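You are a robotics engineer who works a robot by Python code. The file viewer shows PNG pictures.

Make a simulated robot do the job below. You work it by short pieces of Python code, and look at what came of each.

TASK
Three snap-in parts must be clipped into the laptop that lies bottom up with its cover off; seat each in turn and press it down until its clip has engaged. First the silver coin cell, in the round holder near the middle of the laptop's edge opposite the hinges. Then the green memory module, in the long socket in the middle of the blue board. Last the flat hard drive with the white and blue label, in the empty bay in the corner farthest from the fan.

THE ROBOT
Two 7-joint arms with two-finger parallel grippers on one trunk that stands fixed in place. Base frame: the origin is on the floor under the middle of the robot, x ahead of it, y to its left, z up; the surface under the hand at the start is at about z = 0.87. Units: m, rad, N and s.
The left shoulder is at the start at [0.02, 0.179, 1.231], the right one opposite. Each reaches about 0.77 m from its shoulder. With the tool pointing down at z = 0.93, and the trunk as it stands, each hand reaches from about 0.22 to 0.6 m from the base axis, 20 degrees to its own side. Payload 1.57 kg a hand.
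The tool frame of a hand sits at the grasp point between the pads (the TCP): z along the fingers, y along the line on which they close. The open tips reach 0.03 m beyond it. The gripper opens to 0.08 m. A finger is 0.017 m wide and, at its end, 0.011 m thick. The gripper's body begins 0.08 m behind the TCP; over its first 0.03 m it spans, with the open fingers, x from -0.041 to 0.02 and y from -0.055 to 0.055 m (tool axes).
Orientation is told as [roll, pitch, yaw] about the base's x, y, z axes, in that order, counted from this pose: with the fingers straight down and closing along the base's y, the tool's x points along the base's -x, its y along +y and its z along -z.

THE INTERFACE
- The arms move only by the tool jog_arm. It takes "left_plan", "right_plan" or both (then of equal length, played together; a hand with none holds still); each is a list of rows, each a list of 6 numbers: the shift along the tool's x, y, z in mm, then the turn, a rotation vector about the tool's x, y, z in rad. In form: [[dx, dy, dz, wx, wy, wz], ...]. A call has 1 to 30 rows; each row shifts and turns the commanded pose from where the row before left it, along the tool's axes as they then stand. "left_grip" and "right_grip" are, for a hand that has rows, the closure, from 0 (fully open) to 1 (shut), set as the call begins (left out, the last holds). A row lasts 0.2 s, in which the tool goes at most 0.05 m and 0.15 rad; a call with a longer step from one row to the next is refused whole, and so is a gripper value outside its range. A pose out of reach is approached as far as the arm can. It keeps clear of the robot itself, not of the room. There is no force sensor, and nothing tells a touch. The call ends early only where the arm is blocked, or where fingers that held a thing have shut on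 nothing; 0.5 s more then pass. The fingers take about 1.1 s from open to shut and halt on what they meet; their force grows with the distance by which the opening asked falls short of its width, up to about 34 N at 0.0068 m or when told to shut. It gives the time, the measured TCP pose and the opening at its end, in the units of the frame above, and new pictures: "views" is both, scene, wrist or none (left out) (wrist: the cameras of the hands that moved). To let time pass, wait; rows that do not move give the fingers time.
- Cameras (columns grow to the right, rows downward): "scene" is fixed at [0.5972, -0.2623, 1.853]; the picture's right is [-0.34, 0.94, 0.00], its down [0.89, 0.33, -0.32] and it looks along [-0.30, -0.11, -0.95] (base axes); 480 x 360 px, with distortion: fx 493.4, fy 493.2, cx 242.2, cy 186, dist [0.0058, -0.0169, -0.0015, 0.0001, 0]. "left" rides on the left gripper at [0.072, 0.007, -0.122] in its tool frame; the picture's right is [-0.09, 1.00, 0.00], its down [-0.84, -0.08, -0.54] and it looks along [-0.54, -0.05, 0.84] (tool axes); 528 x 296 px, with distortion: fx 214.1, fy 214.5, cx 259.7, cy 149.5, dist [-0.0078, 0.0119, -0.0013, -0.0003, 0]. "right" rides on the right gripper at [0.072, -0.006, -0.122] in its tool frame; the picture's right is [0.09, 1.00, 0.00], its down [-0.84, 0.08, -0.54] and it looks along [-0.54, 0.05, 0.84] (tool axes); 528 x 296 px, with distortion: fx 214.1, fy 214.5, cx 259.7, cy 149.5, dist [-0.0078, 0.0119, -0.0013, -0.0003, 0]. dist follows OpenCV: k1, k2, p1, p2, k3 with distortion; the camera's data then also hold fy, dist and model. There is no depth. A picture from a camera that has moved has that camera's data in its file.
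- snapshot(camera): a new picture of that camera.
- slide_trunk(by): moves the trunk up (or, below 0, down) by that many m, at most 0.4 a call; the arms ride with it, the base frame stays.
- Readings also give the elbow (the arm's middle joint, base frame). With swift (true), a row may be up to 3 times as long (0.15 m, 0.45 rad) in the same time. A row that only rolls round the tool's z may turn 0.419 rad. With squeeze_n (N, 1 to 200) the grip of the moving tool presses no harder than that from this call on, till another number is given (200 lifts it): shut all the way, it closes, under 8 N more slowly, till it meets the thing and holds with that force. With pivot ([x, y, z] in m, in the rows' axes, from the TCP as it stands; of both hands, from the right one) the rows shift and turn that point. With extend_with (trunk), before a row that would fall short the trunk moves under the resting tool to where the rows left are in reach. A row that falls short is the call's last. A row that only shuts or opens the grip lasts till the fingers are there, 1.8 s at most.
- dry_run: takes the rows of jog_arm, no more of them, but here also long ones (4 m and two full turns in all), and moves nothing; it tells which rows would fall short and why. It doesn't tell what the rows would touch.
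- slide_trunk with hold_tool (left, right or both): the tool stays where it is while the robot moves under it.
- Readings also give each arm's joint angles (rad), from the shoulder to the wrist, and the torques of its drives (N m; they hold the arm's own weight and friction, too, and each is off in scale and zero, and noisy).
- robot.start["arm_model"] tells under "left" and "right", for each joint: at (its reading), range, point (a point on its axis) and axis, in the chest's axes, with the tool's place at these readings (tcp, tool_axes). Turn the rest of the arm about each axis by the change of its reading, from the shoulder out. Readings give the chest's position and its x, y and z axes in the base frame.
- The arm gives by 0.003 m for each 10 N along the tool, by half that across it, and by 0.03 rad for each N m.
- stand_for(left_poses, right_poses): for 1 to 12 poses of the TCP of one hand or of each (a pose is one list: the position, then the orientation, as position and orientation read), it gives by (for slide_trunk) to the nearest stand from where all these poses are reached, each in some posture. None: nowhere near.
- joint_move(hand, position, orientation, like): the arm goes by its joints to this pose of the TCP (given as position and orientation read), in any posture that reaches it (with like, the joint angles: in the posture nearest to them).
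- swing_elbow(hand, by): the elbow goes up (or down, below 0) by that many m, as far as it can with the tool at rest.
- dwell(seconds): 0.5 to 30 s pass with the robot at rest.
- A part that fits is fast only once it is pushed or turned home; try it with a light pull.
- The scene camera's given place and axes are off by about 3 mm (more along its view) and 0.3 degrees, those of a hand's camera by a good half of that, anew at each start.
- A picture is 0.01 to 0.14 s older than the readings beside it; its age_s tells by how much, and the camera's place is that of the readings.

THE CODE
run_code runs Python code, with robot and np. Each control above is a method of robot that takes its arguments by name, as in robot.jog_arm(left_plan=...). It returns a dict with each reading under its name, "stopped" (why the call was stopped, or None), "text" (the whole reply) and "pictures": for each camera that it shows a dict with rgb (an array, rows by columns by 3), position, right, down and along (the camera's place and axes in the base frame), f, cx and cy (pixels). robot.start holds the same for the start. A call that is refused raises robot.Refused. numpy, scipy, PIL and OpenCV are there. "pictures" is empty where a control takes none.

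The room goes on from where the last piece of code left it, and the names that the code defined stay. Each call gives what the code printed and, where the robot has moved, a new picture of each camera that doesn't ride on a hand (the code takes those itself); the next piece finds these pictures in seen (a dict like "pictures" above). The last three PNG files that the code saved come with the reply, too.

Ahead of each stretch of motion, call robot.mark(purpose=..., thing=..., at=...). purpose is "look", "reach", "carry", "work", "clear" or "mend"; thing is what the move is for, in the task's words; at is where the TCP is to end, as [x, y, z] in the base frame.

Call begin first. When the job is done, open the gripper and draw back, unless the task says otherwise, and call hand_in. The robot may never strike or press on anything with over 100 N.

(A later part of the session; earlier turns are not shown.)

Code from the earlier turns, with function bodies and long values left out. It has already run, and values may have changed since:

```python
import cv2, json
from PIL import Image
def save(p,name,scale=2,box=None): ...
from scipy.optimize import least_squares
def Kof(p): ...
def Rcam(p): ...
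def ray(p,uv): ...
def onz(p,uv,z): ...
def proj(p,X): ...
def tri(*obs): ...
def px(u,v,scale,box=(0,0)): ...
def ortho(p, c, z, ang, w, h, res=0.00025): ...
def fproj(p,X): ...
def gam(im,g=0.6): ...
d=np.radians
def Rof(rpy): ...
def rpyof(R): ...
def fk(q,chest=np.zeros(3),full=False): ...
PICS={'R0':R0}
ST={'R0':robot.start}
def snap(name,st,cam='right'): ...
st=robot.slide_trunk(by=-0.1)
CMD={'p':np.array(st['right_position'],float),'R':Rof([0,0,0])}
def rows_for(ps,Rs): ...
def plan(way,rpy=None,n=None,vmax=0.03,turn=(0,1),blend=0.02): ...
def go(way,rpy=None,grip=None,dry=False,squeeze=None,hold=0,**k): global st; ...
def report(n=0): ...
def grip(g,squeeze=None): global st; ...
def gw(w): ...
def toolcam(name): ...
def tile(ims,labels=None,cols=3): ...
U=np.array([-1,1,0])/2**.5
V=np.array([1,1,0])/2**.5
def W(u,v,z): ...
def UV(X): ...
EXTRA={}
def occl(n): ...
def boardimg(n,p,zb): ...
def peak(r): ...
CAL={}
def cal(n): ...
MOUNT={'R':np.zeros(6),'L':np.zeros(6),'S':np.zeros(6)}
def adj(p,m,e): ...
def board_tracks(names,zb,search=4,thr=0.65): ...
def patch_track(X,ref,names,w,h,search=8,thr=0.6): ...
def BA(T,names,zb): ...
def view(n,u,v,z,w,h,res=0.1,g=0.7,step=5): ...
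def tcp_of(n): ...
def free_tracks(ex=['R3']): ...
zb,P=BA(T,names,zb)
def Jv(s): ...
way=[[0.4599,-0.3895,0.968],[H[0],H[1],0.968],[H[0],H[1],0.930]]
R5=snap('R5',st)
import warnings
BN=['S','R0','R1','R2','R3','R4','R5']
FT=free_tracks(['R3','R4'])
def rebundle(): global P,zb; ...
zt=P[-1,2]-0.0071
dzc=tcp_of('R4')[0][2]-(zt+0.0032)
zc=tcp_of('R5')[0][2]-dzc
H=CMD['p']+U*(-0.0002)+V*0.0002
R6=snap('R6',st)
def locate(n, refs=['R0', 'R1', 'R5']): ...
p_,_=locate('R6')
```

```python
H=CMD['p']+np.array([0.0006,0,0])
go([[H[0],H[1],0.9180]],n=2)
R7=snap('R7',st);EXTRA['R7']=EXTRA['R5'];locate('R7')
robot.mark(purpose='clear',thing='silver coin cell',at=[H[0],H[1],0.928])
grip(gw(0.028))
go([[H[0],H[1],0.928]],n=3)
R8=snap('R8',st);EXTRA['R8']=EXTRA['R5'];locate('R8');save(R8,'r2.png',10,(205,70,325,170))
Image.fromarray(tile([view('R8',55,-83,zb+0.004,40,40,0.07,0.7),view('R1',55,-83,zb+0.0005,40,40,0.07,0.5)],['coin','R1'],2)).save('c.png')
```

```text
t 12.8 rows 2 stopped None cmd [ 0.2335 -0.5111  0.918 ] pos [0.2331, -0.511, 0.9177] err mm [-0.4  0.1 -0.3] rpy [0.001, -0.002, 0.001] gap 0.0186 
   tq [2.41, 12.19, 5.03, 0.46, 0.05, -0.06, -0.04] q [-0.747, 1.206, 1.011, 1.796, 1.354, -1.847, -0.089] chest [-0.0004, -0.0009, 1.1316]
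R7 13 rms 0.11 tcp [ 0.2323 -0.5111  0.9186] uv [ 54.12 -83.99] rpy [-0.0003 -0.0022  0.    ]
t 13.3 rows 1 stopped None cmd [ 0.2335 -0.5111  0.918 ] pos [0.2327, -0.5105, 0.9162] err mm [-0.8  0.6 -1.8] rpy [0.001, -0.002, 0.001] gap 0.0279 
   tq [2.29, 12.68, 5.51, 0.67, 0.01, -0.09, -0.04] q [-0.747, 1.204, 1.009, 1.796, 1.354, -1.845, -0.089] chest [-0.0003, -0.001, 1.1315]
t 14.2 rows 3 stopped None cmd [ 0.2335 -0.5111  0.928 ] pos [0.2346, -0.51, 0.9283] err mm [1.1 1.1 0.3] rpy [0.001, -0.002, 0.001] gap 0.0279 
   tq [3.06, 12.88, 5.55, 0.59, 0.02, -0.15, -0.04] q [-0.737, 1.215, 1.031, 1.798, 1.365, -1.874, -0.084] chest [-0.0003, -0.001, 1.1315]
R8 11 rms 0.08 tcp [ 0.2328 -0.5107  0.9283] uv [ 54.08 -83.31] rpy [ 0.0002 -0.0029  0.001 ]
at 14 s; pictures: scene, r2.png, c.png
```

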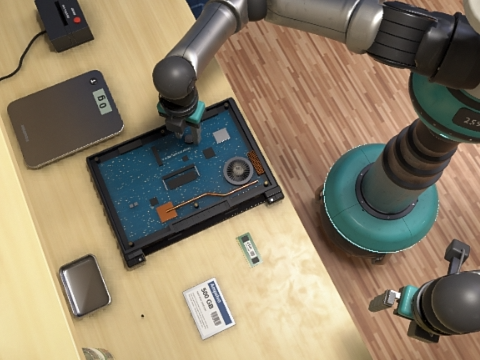

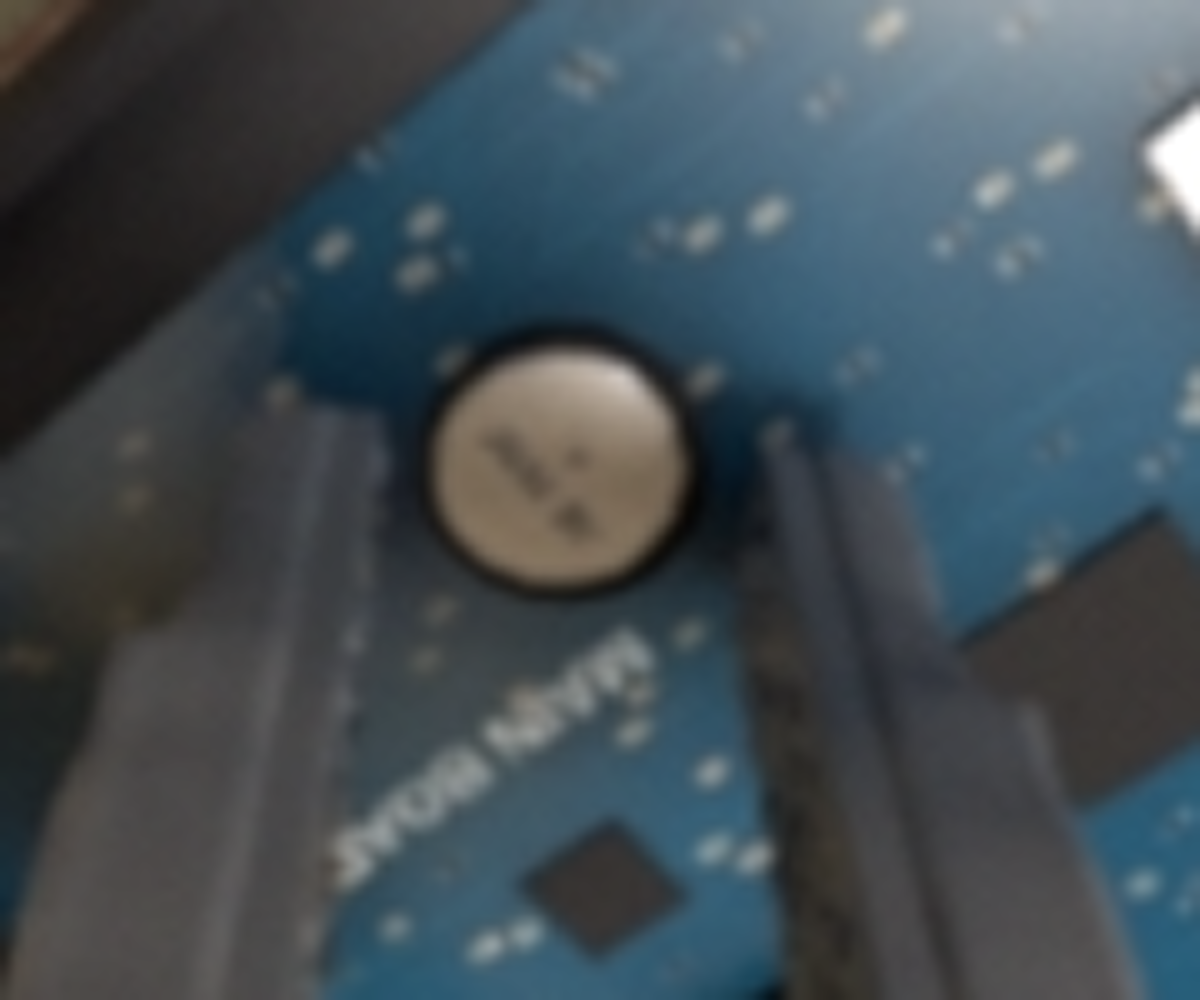

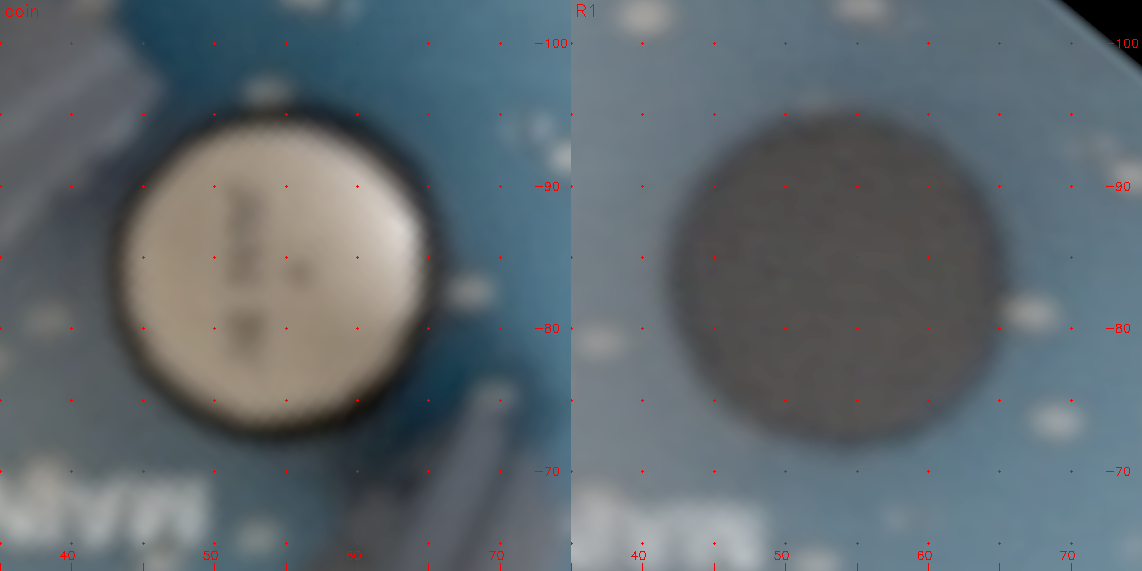

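```python
H=np.array([0.2333,-0.5112,0])
robot.mark(purpose='work',thing='silver coin cell',at=[H[0],H[1],0.921])
grip(1,squeeze=14)
tq0=np.array(st['right_joint torques'])
go([[H[0],H[1],0.9150]],n=6,hold=2)
def force(tq0):
    J=Jv(st);dt=np.array(st['right_joint torques'])-tq0
    w=np.array([1/.3,1/.3,1/.2,1/.2,1/.08,1/.08,1/.05])
    print('force on tip',np.round(np.linalg.lstsq(J*w[:,None],-dt*w,rcond=None)[0],1))
force(tq0)
R9=snap('R9',st);EXTRA['R9']=EXTRA['R5'];locate('R9');save(R9,'r2.png',10,(205,70,325,170))
```

```text
t 15.8 rows 1 stopped None cmd [ 0.2335 -0.5111  0.928 ] pos [0.2338, -0.5109, 0.9287] err mm [0.3 0.2 0.7] rpy [0.001, -0.002, 0.001] gap 0.0 
   tq [2.7, 13.7, 5.52, 0.66, 0.01, -0.04, -0.01] q [-0.737, 1.216, 1.03, 1.794, 1.365, -1.874, -0.086] chest [-0.0003, -0.001, 1.1315]
t 17.5 rows 8 stopped None cmd [ 0.2333 -0.5112  0.915 ] pos [0.2334, -0.5105, 0.9209] err mm [0.1 0.7 5.9] rpy [-0.004, -0.003, -0.001] gap 0.0 
   tq [0.85, 9.82, 2.35, 0.1, 0.04, 0.44, -0.02] q [-0.737, 1.211, 1.009, 1.794, 1.354, -1.852, -0.087] chest [-0.0003, 0.002, 1.1312]
force on tip [-2.   0.  13.2]
R9 24 rms 0.06 tcp [ 0.2338 -0.5107  0.9217] uv [ 53.26 -82.59] rpy [-0.0031 -0.005   0.0013]
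at 18 s; pictures: scene, r2.png
```

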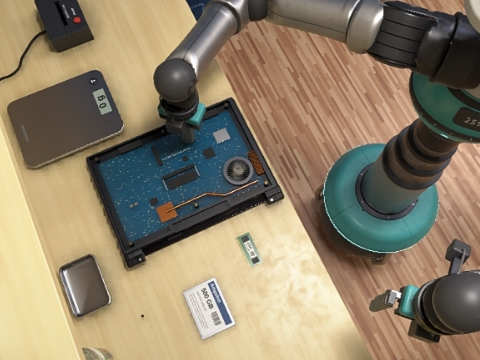

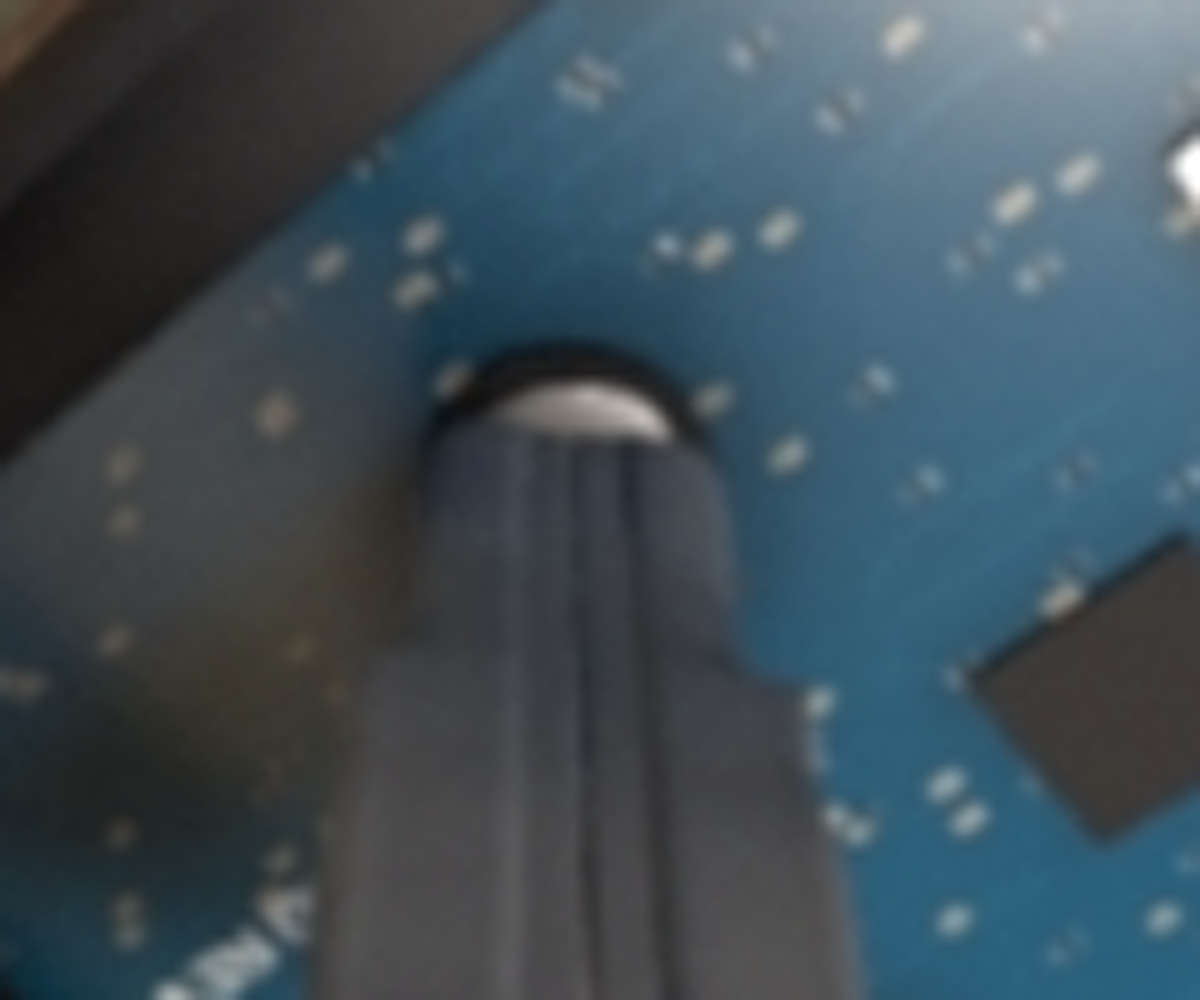

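```python
robot.mark(purpose='work',thing='silver coin cell',at=[H[0],H[1],0.919])
go([[H[0],H[1],0.927]],n=3)
grip(gw(0.027))
R10=snap('R10',st);EXTRA['R10']=EXTRA['R5'];locate('R10');save(R10,'r2.png',10,(205,70,325,170))
Image.fromarray(tile([view(n,55,-83,zb+0.004,40,40,0.07,0.7) for n in ['R8','R9','R10']],['R8','R9','R10'],3)).save('c.png')
```

```text
t 18.6 rows 3 stopped None cmd [ 0.2333 -0.5112  0.927 ] pos [0.2338, -0.5101, 0.927] err mm [0.5 1.1 0. ] rpy [0.001, -0.001, 0.0] gap 0.0 
   tq [2.72, 12.86, 5.64, 0.98, -0.09, -0.11, 0.04] q [-0.728, 1.216, 1.023, 1.792, 1.361, -1.874, -0.087] chest [0.0008, -0.0002, 1.1308]
t 19.3 rows 1 stopped None cmd [ 0.2333 -0.5112  0.927 ] pos [0.2337, -0.5101, 0.9271] err mm [0.4 1.1 0.1] rpy [0.001, -0.003, 0.0] gap 0.027 
   tq [2.83, 13.08, 5.45, 0.64, -0.01, -0.04, 0.0] q [-0.728, 1.215, 1.023, 1.792, 1.361, -1.874, -0.087] chest [0.0009, -0.0002, 1.1308]
R10 11 rms 0.09 tcp [ 0.2334 -0.5114  0.9278] uv [ 53.11 -83.37] rpy [ 0.0012 -0.0028  0.0011]
at 19 s; pictures: scene, r2.png, c.png
```

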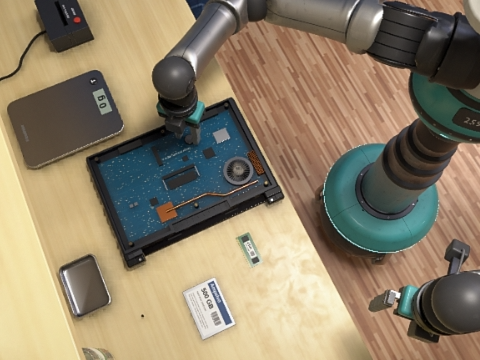

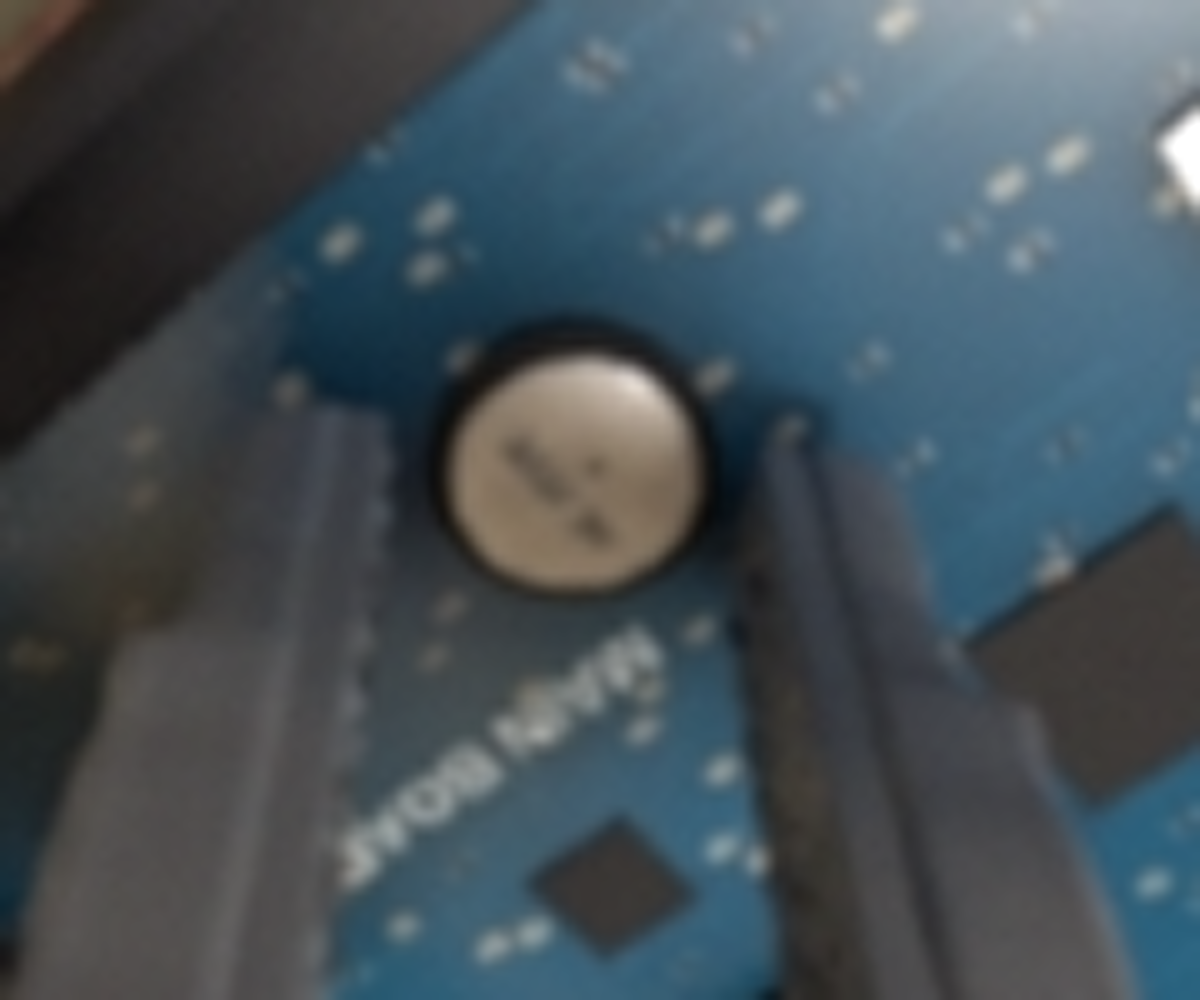

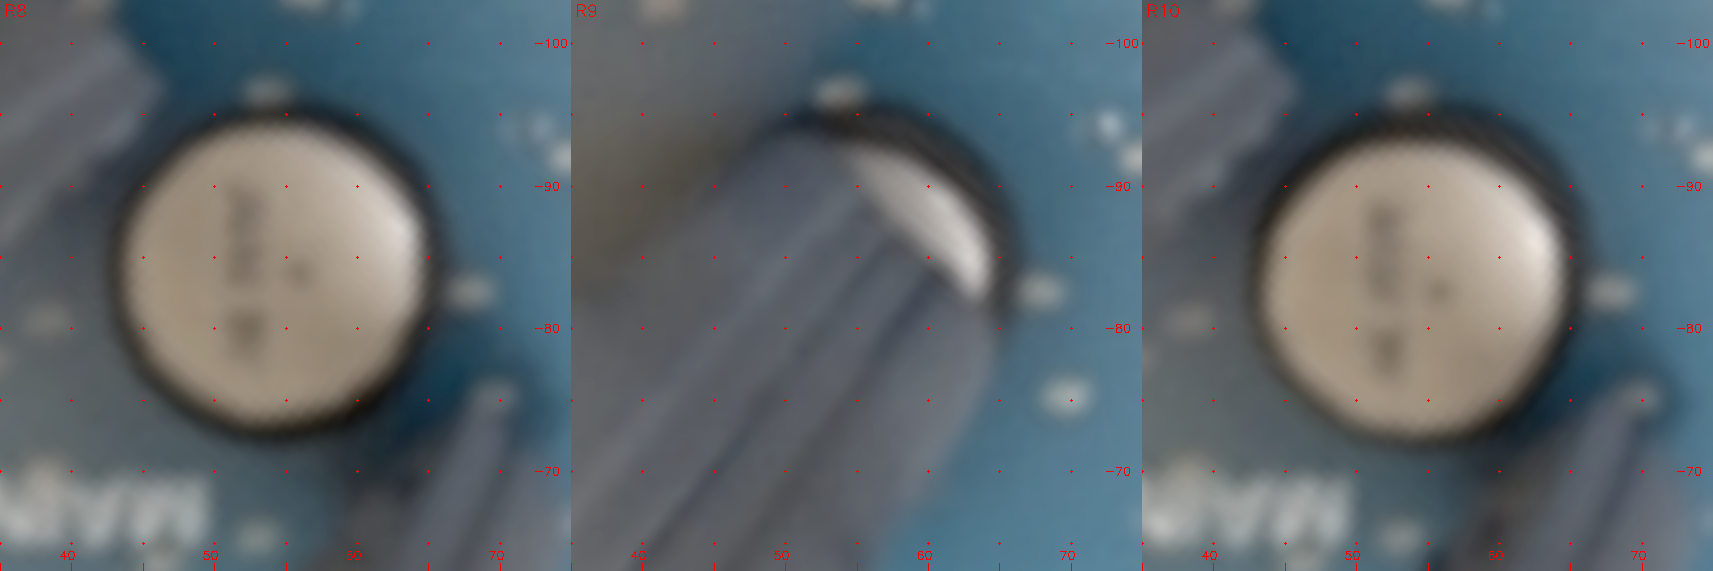

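```python
H=W(54.0,-82.6,0);print(H)
go([[H[0],H[1],0.9190]],n=3)
grip(1,squeeze=2)
R11=snap('R11',st);EXTRA['R11']=EXTRA['R5'];locate('R11')
tq0=np.array(st['right_joint torques'])
go([[H[0],H[1],0.9230]],n=3);force(tq0)
R12=snap('R12',st);EXTRA['R12']=EXTRA['R5'];locate('R12')
Image.fromarray(tile([view(n,55,-83,zb+0.004,40,40,0.07,0.7) for n in ['R10','R11','R12']],['R10','R11','R12'],3)).save('c.png')
```

```text
[ 0.2334 -0.5102  0.    ]
t 20.4 rows 3 stopped None cmd [ 0.2334 -0.5102  0.919 ] pos [0.2339, -0.5101, 0.9185] err mm [ 0.5  0.1 -0.5] rpy [0.001, -0.003, 0.0] gap 0.027 
   tq [2.38, 13.02, 5.6, 0.77, -0.08, 0.01, -0.06] q [-0.731, 1.204, 1.002, 1.798, 1.351, -1.852, -0.087] chest [0.0009, -0.0002, 1.1308]
t 21.7 rows 1 stopped None cmd [ 0.2334 -0.5102  0.919 ] pos [0.2338, -0.51, 0.9184] err mm [ 0.4  0.2 -0.6] rpy [0.001, -0.003, 0.0] gap 0.0193 
   tq [2.67, 13.12, 5.54, 0.72, -0.01, -0.08, -0.01] q [-0.731, 1.204, 1.002, 1.799, 1.351, -1.852, -0.087] chest [0.0009, -0.0002, 1.1308]
R11 11 rms 0.07 tcp [ 0.2329 -0.5105  0.9186] uv [ 54.13 -83.09] rpy [ 0.0003 -0.0025  0.0012]
t 22.5 rows 3 stopped None cmd [ 0.2334 -0.5102  0.923 ] pos [0.2336, -0.5096, 0.9225] err mm [ 0.2  0.6 -0.5] rpy [0.001, -0.003, 0.0] gap 0.0193 
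   tq [3.06, 14.19, 5.59, 0.65, 0.09, -0.16, -0.01] q [-0.728, 1.206, 1.012, 1.799, 1.354, -1.864, -0.087] chest [0.0009, -0.0002, 1.1308]
force on tip [ 0.2 -0.4 -1.5]
R12 14 rms 0.08 tcp [ 0.2328 -0.5106  0.9226] uv [ 54.12 -83.25] rpy [ 0.0008 -0.0033  0.0007]
at 23 s; pictures: scene, c.png
```

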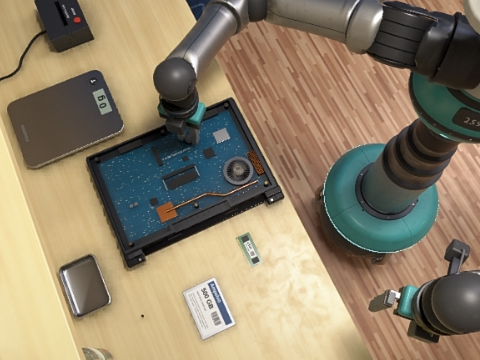

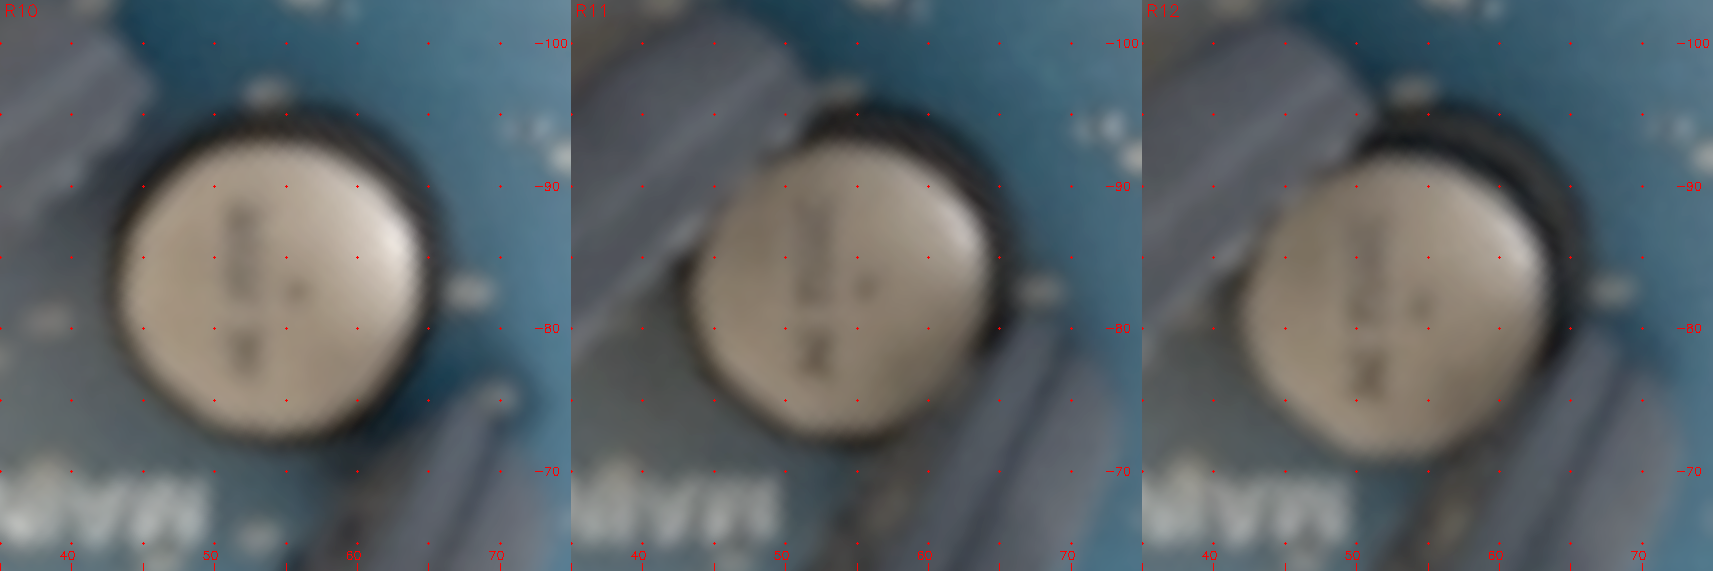

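```python
def shift(a,b_,box,s=3,k=8):
    f=lambda p,m:cv2.resize(cv2.cvtColor(np.asarray(p['rgb']).astype(np.uint8),cv2.COLOR_RGB2GRAY).astype(np.float32)[box[1]-m:box[3]+m,box[0]-m:box[2]+m],None,fx=k,fy=k,interpolation=cv2.INTER_LANCZOS4)
    mx,x,y=peak(cv2.matchTemplate(f(b_,s),f(a,0),cv2.TM_CCOEFF_NORMED));return round(mx,3),round(float(x/k-s),2),round(float(y/k-s),2)
print(shift(R11,R12,(253,116,269,131)),shift(R11,R12,(256,109,268,114)),shift(R5,R6,(253,116,269,131)),shift(R6,R7,(253,116,269,131)),shift(R7,R11,(253,116,269,131)))
print(Jv(st))
Image.fromarray(tile([cv2.resize(np.asarray(PICS[n]['rgb'])[97:147,237:287].astype(np.uint8),None,fx=11,fy=11,interpolation=cv2.INTER_CUBIC) for n in ['R7','R11','R12']])).save('c.png')
```

```text
(0.995, 0.02, -0.01) (0.998, -0.23, -0.08) (0.994, -0.0, 0.03) (0.995, 0.0, 0.0) (0.978, 0.02, 0.25)
[[ 0.238   0.      0.2133]
 [ 0.2201 -0.0357  0.2469]
 [ 0.1342 -0.1133  0.2778]
 [ 0.0785  0.1887  0.0637]
 [ 0.02    0.2289 -0.0001]
 [ 0.2391 -0.0209  0.0009]
 [ 0.0001  0.      0.    ]]
at 23 s; pictures: c.png
```

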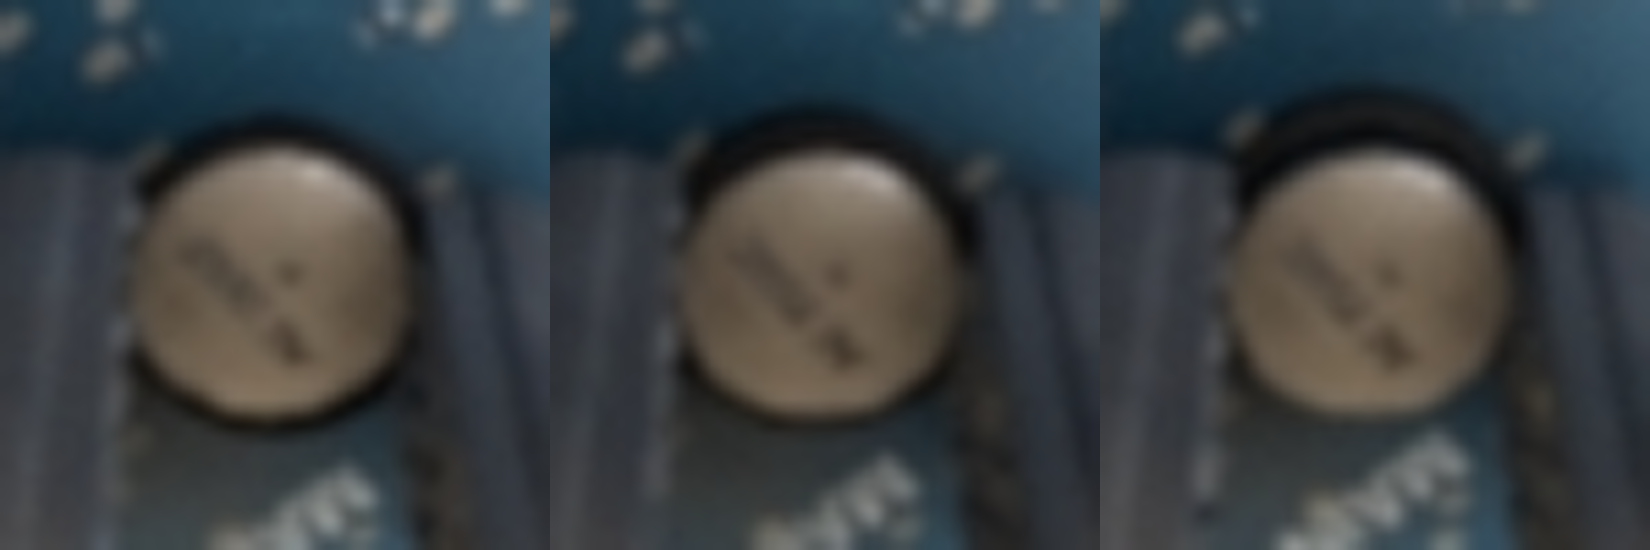

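```python
H=W(53.8,-83.5,0)
robot.mark(purpose='work',thing='silver coin cell',at=[H[0],H[1],0.9186])
go([[H[0],H[1],0.936]],n=3,grip=1,squeeze=6)
go([[H[0],H[1],0.9185]],n=5)
R13=snap('R13',st);EXTRA['R13']=EXTRA['R5'];locate('R13')
grip(gw(0.026))
go([[H[0],H[1],0.926]],n=2)
R14=snap('R14',st);EXTRA['R14']=EXTRA['R5'];locate('R14')
Image.fromarray(tile([view(n,55,-83,zb+0.004,40,40,0.07,0.7) for n in ['R8','R13','R14']],['R8','R13','R14'],3)).save('c.png')
```

```text
t 23.4 rows 3 stopped None cmd [ 0.2329 -0.511   0.936 ] pos [0.2333, -0.5115, 0.9356] err mm [ 0.4 -0.5 -0.4] rpy [0.001, -0.003, 0.0] gap 0.0193 
   tq [3.03, 13.98, 5.42, 0.31, 0.05, -0.14, -0.05] q [-0.717, 1.216, 1.04, 1.794, 1.365, -1.902, -0.089] chest [0.0009, -0.0002, 1.1308]
t 24.9 rows 5 stopped None cmd [ 0.2329 -0.511   0.9185] pos [0.2328, -0.5109, 0.918] err mm [-0.1  0.1 -0.5] rpy [-0.001, -0.003, 0.0] gap 0.0193 
   tq [2.32, 12.77, 4.73, 0.37, 0.23, -0.13, -0.03] q [-0.723, 1.201, 0.998, 1.796, 1.346, -1.855, -0.093] chest [0.0009, -0.0002, 1.1309]
R13 13 rms 0.12 tcp [ 0.2326 -0.5115  0.9186] uv [ 53.52 -83.99] rpy [-0.0008 -0.0042  0.0007]
t 25.4 rows 1 stopped None cmd [ 0.2329 -0.511   0.9185] pos [0.2328, -0.5111, 0.9175] err mm [-0.1 -0.1 -1. ] rpy [0.001, -0.003, 0.0] gap 0.0263 
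   tq [2.45, 12.92, 5.66, 0.83, -0.03, -0.1, -0.02] q [-0.723, 1.199, 0.997, 1.796, 1.346, -1.852, -0.093] chest [0.0009, -0.0001, 1.1308]
t 26.2 rows 2 stopped None cmd [ 0.2329 -0.511   0.926 ] pos [0.2332, -0.5117, 0.9267] err mm [ 0.3 -0.7  0.7] rpy [0.001, -0.003, 0.0] gap 0.0263 
   tq [3.23, 13.9, 5.65, 0.69, 0.05, -0.13, 0.02] q [-0.716, 1.208, 1.016, 1.792, 1.353, -1.878, -0.093] chest [0.0009, -0.0002, 1.1308]
R14 11 rms 0.07 tcp [ 0.2325 -0.5121  0.9264] uv [ 53.3  -84.51] rpy [-0.0001 -0.003   0.0007]
at 26 s; pictures: scene, c.png
```

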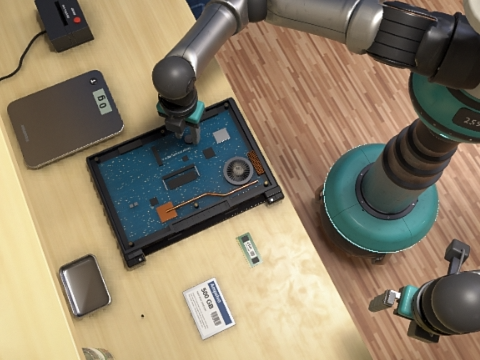

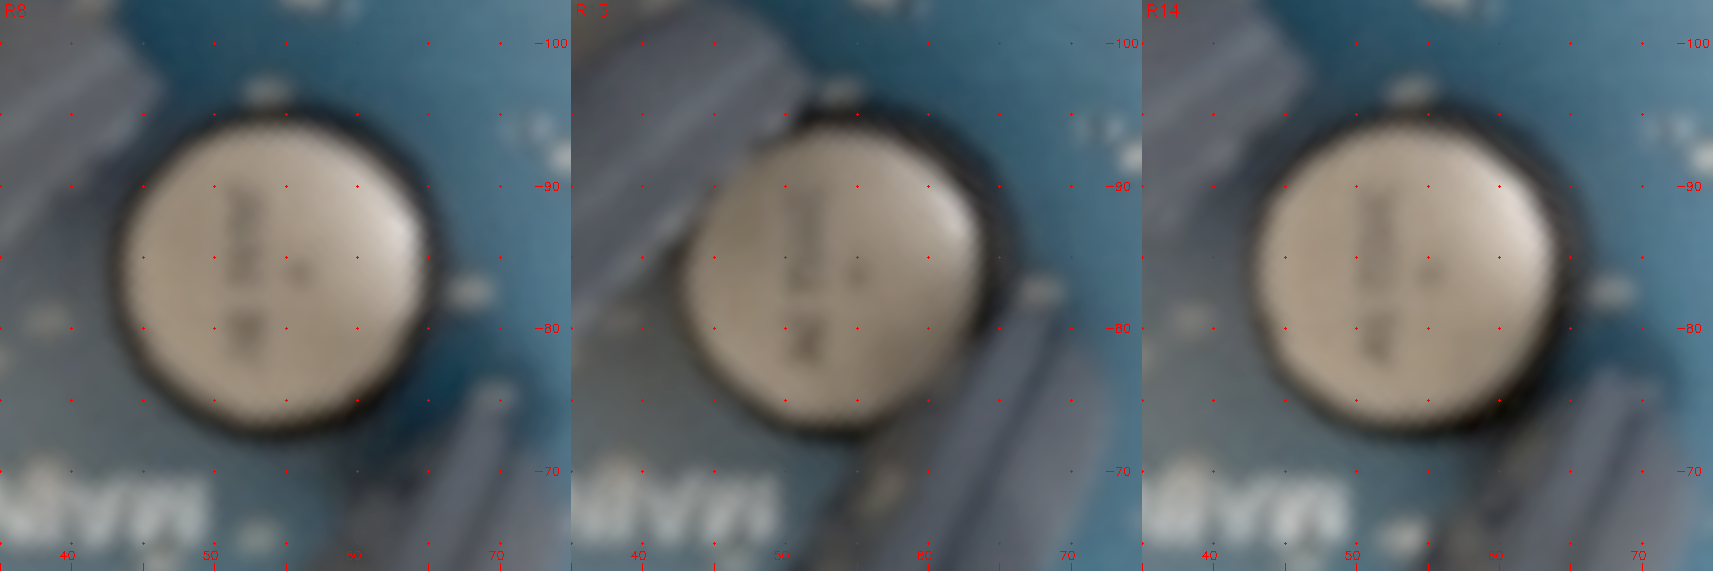

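```python
H=np.array([0.2331,-0.5108,0])
robot.mark(purpose='work',thing='silver coin cell',at=[H[0],H[1],0.9215])
grip(1,squeeze=14)
tq0=np.array([2.6,13.0,5.55,0.66,0.0,-0.07,-0.02])
go([[H[0],H[1],0.9217],[H[0]-0.0024,H[1]-0.001,0.9077]],n=7,hold=3,blend=0.001)
force(tq0)
R15=snap('R15',st);EXTRA['R15']=EXTRA['R5'];locate('R15')
Image.fromarray(tile([view(n,55,-83,zb+0.004,40,40,0.07,0.7) for n in ['R14','R15']],['R14','R15'],2)).save('c.png')
```

```text
t 27.8 rows 1 stopped None cmd [ 0.2329 -0.511   0.926 ] pos [0.2333, -0.5116, 0.9269] err mm [ 0.4 -0.6  0.9] rpy [0.001, -0.003, 0.0] gap 0.0 
   tq [2.86, 13.7, 5.5, 0.56, 0.03, -0.11, -0.01] q [-0.716, 1.208, 1.016, 1.794, 1.353, -1.878, -0.093] chest [0.0009, -0.0002, 1.1308]
t 29.9 rows 10 stopped None cmd [ 0.2307 -0.5118  0.9077] pos [0.2328, -0.5107, 0.9216] err mm [ 2.1  1.1 13.9] rpy [-0.008, -0.012, 0.002] gap 0.0 
   tq [-1.92, 4.28, -1.6, -0.47, 0.06, 0.54, -0.03] q [-0.756, 1.206, 1.023, 1.799, 1.353, -1.84, -0.093] chest [-0.0009, 0.002, 1.1318]
force on tip [-2.7 -0.  28.6]
R15 24 rms 0.08 tcp [ 0.2325 -0.511   0.9216] uv [ 53.69 -83.64] rpy [-0.0069 -0.0135  0.003 ]
at 30 s; pictures: scene, c.png
```

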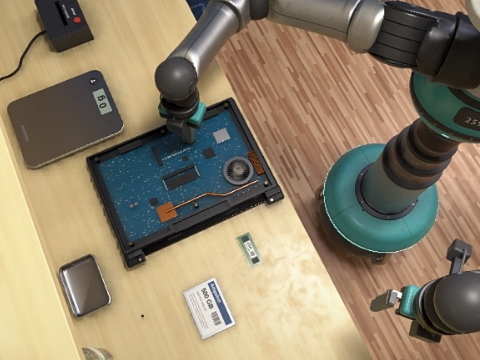

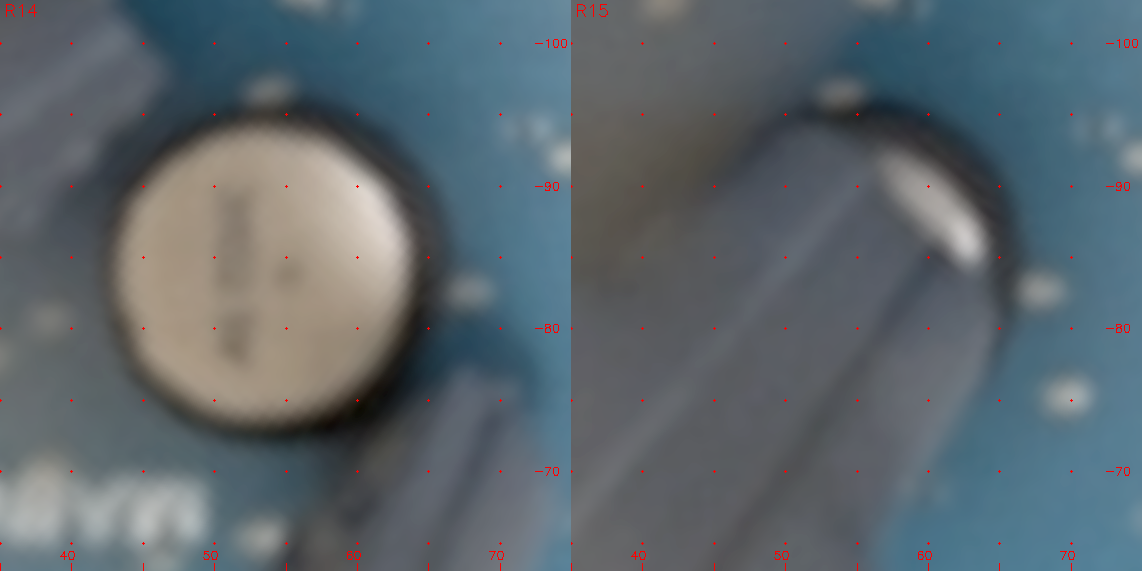

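```python
go([[H[0],H[1],0.9217],[H[0],H[1],0.925]],n=5,blend=0.001)
grip(gw(0.026))
R16=snap('R16',st);EXTRA['R16']=EXTRA['R5'];locate('R16')
Image.fromarray(tile([view(n,55,-83,zb+0.004,40,40,0.07,0.7) for n in ['R10','R14','R16']],['R10','R14','R16'],3)).save('c.png')
```

```text
t 31.1 rows 5 stopped None cmd [ 0.2331 -0.5108  0.925 ] pos [0.2326, -0.5096, 0.9244] err mm [-0.5  1.2 -0.6] rpy [0.0, -0.005, -0.002] gap 0.0 
   tq [3.07, 13.25, 5.78, 0.71, 0.0, -0.09, 0.0] q [-0.747, 1.211, 1.025, 1.796, 1.363, -1.859, -0.086] chest [0.0001, 0.0007, 1.1308]
t 31.9 rows 1 stopped None cmd [ 0.2331 -0.5108  0.925 ] pos [0.2328, -0.5097, 0.9246] err mm [-0.3  1.1 -0.4] rpy [0.0, -0.005, -0.002] gap 0.0259 
   tq [2.84, 13.57, 5.41, 0.54, 0.0, -0.08, -0.05] q [-0.747, 1.211, 1.025, 1.796, 1.363, -1.859, -0.086] chest [0.0002, 0.0006, 1.1309]
R16 11 rms 0.08 tcp [ 0.2327 -0.511   0.9241] uv [ 53.86 -83.55] rpy [ 0.0011 -0.0038  0.0002]
at 32 s; pictures: scene, c.png
```

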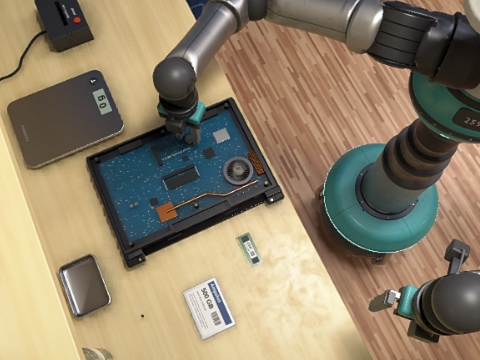

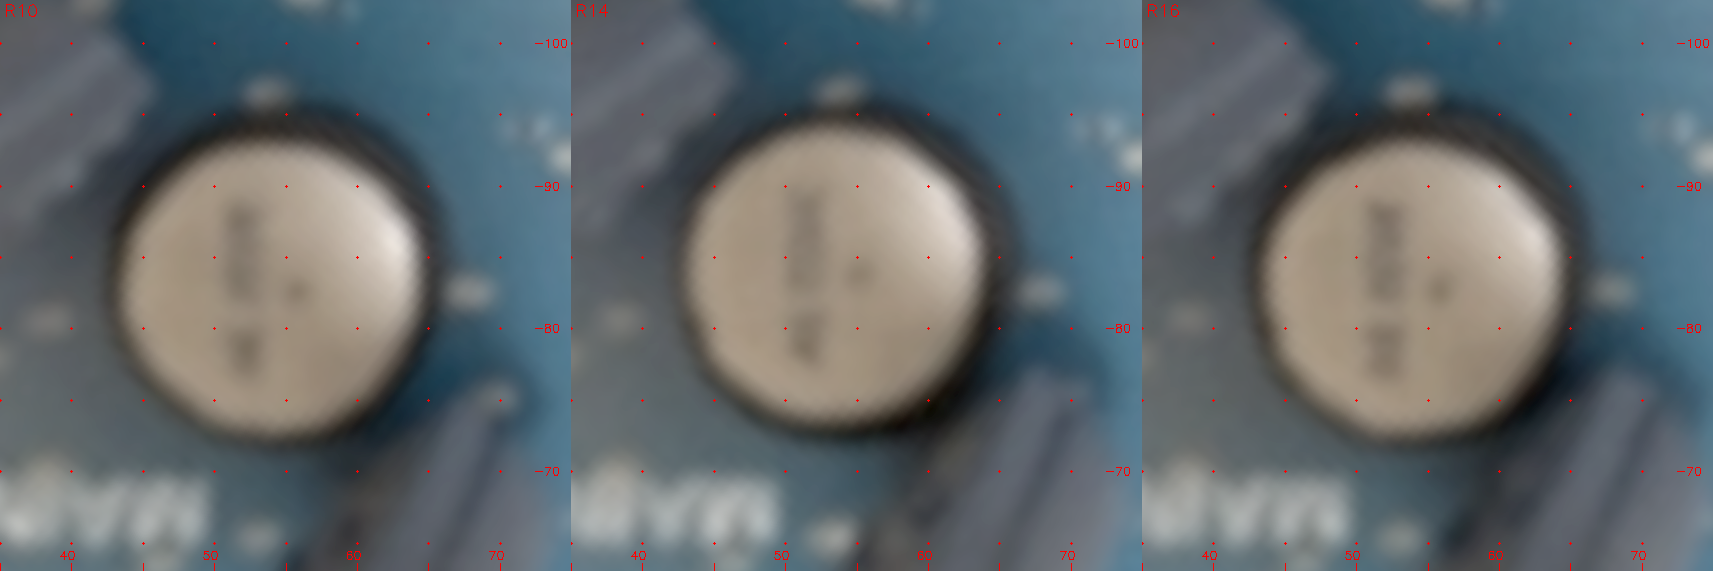

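```python
def align(na,nb,u,v,z,w,h,round_=False,sig=0.5,res=0.1,maskf=None):
    def f(n):
        im=cv2.cvtColor(ortho(cal(n),W(u,v,z),z,d(135),w/1000,h/1000,res/1000),cv2.COLOR_RGB2GRAY).astype(np.float32)
        return cv2.GaussianBlur(im,(0,0),sig/res)-cv2.GaussianBlur(im,(0,0),3*sig/res)
    A,B=f(na),f(nb);M=np.eye(2,3,dtype=np.float32);m=np.zeros(A.shape,np.uint8)
    if round_: cv2.circle(m,(A.shape[1]//2,A.shape[0]//2),int(round_/res),1,-1)
    else: m[20:-20,20:-20]=1
    cc,M=cv2.findTransformECC(A,B,M,cv2.MOTION_EUCLIDEAN,(3,200,1e-7),m,1)
    c_=np.array([A.shape[1]/2,A.shape[0]/2,1]);s=(M@c_-c_[:2])*res
    print(na,nb,'cc %.3f'%cc,'du,dv',np.round(s,2),'deg %.2f'%np.degrees(np.arctan2(M[1,0],M[0,0])))
for n in ['R8','R11','R13','R14','R16']:
    align('R10',n,54,-83,zb+0.004,30,30,12);align('R10',n,54,-83,zb+0.004,30,30,7.5)
```

```text
R10 R8 cc 0.982 du,dv [ 0.14 -0.99] deg 0.51
R10 R8 cc 0.985 du,dv [ 0.14 -1.15] deg 0.15
R10 R11 cc 0.885 du,dv [0.01 0.13] deg -4.26
R10 R11 cc 0.909 du,dv [0.02 0.06] deg 0.48
R10 R13 cc 0.914 du,dv [-0.64 -0.8 ] deg -4.47
R10 R13 cc 0.921 du,dv [-0.53 -0.79] deg 0.52
R10 R14 cc 0.973 du,dv [-0.64 -0.9 ] deg 0.19
R10 R14 cc 0.971 du,dv [-0.63 -0.95] deg 0.33
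R10 R16 cc 0.985 du,dv [-0.07  0.05] deg -0.44
R10 R16 cc 0.972 du,dv [-0.01 -0.01] deg 1.06
at 32 s; pictures: none, as the robot has not moved
```

```python
ru,rv=UV([0.4081,-0.3122,0]);print(ru,rv)
ns=['R2','R3','L1','L0','S']
Image.fromarray(tile([view(n,ru,rv,0.8705,40,80,0.1,0.8) for n in ns],ns,5)).save('a.png')
ns=['S','R0','R1','R9']
Image.fromarray(tile([view(n,5,-12,zb+0.004,90,50,0.1,0.5) for n in ns],ns,2)).save('b.png')
```

```text
70.49854608429878 180.9486253056375
at 32 s; pictures: a.png, b.png
```

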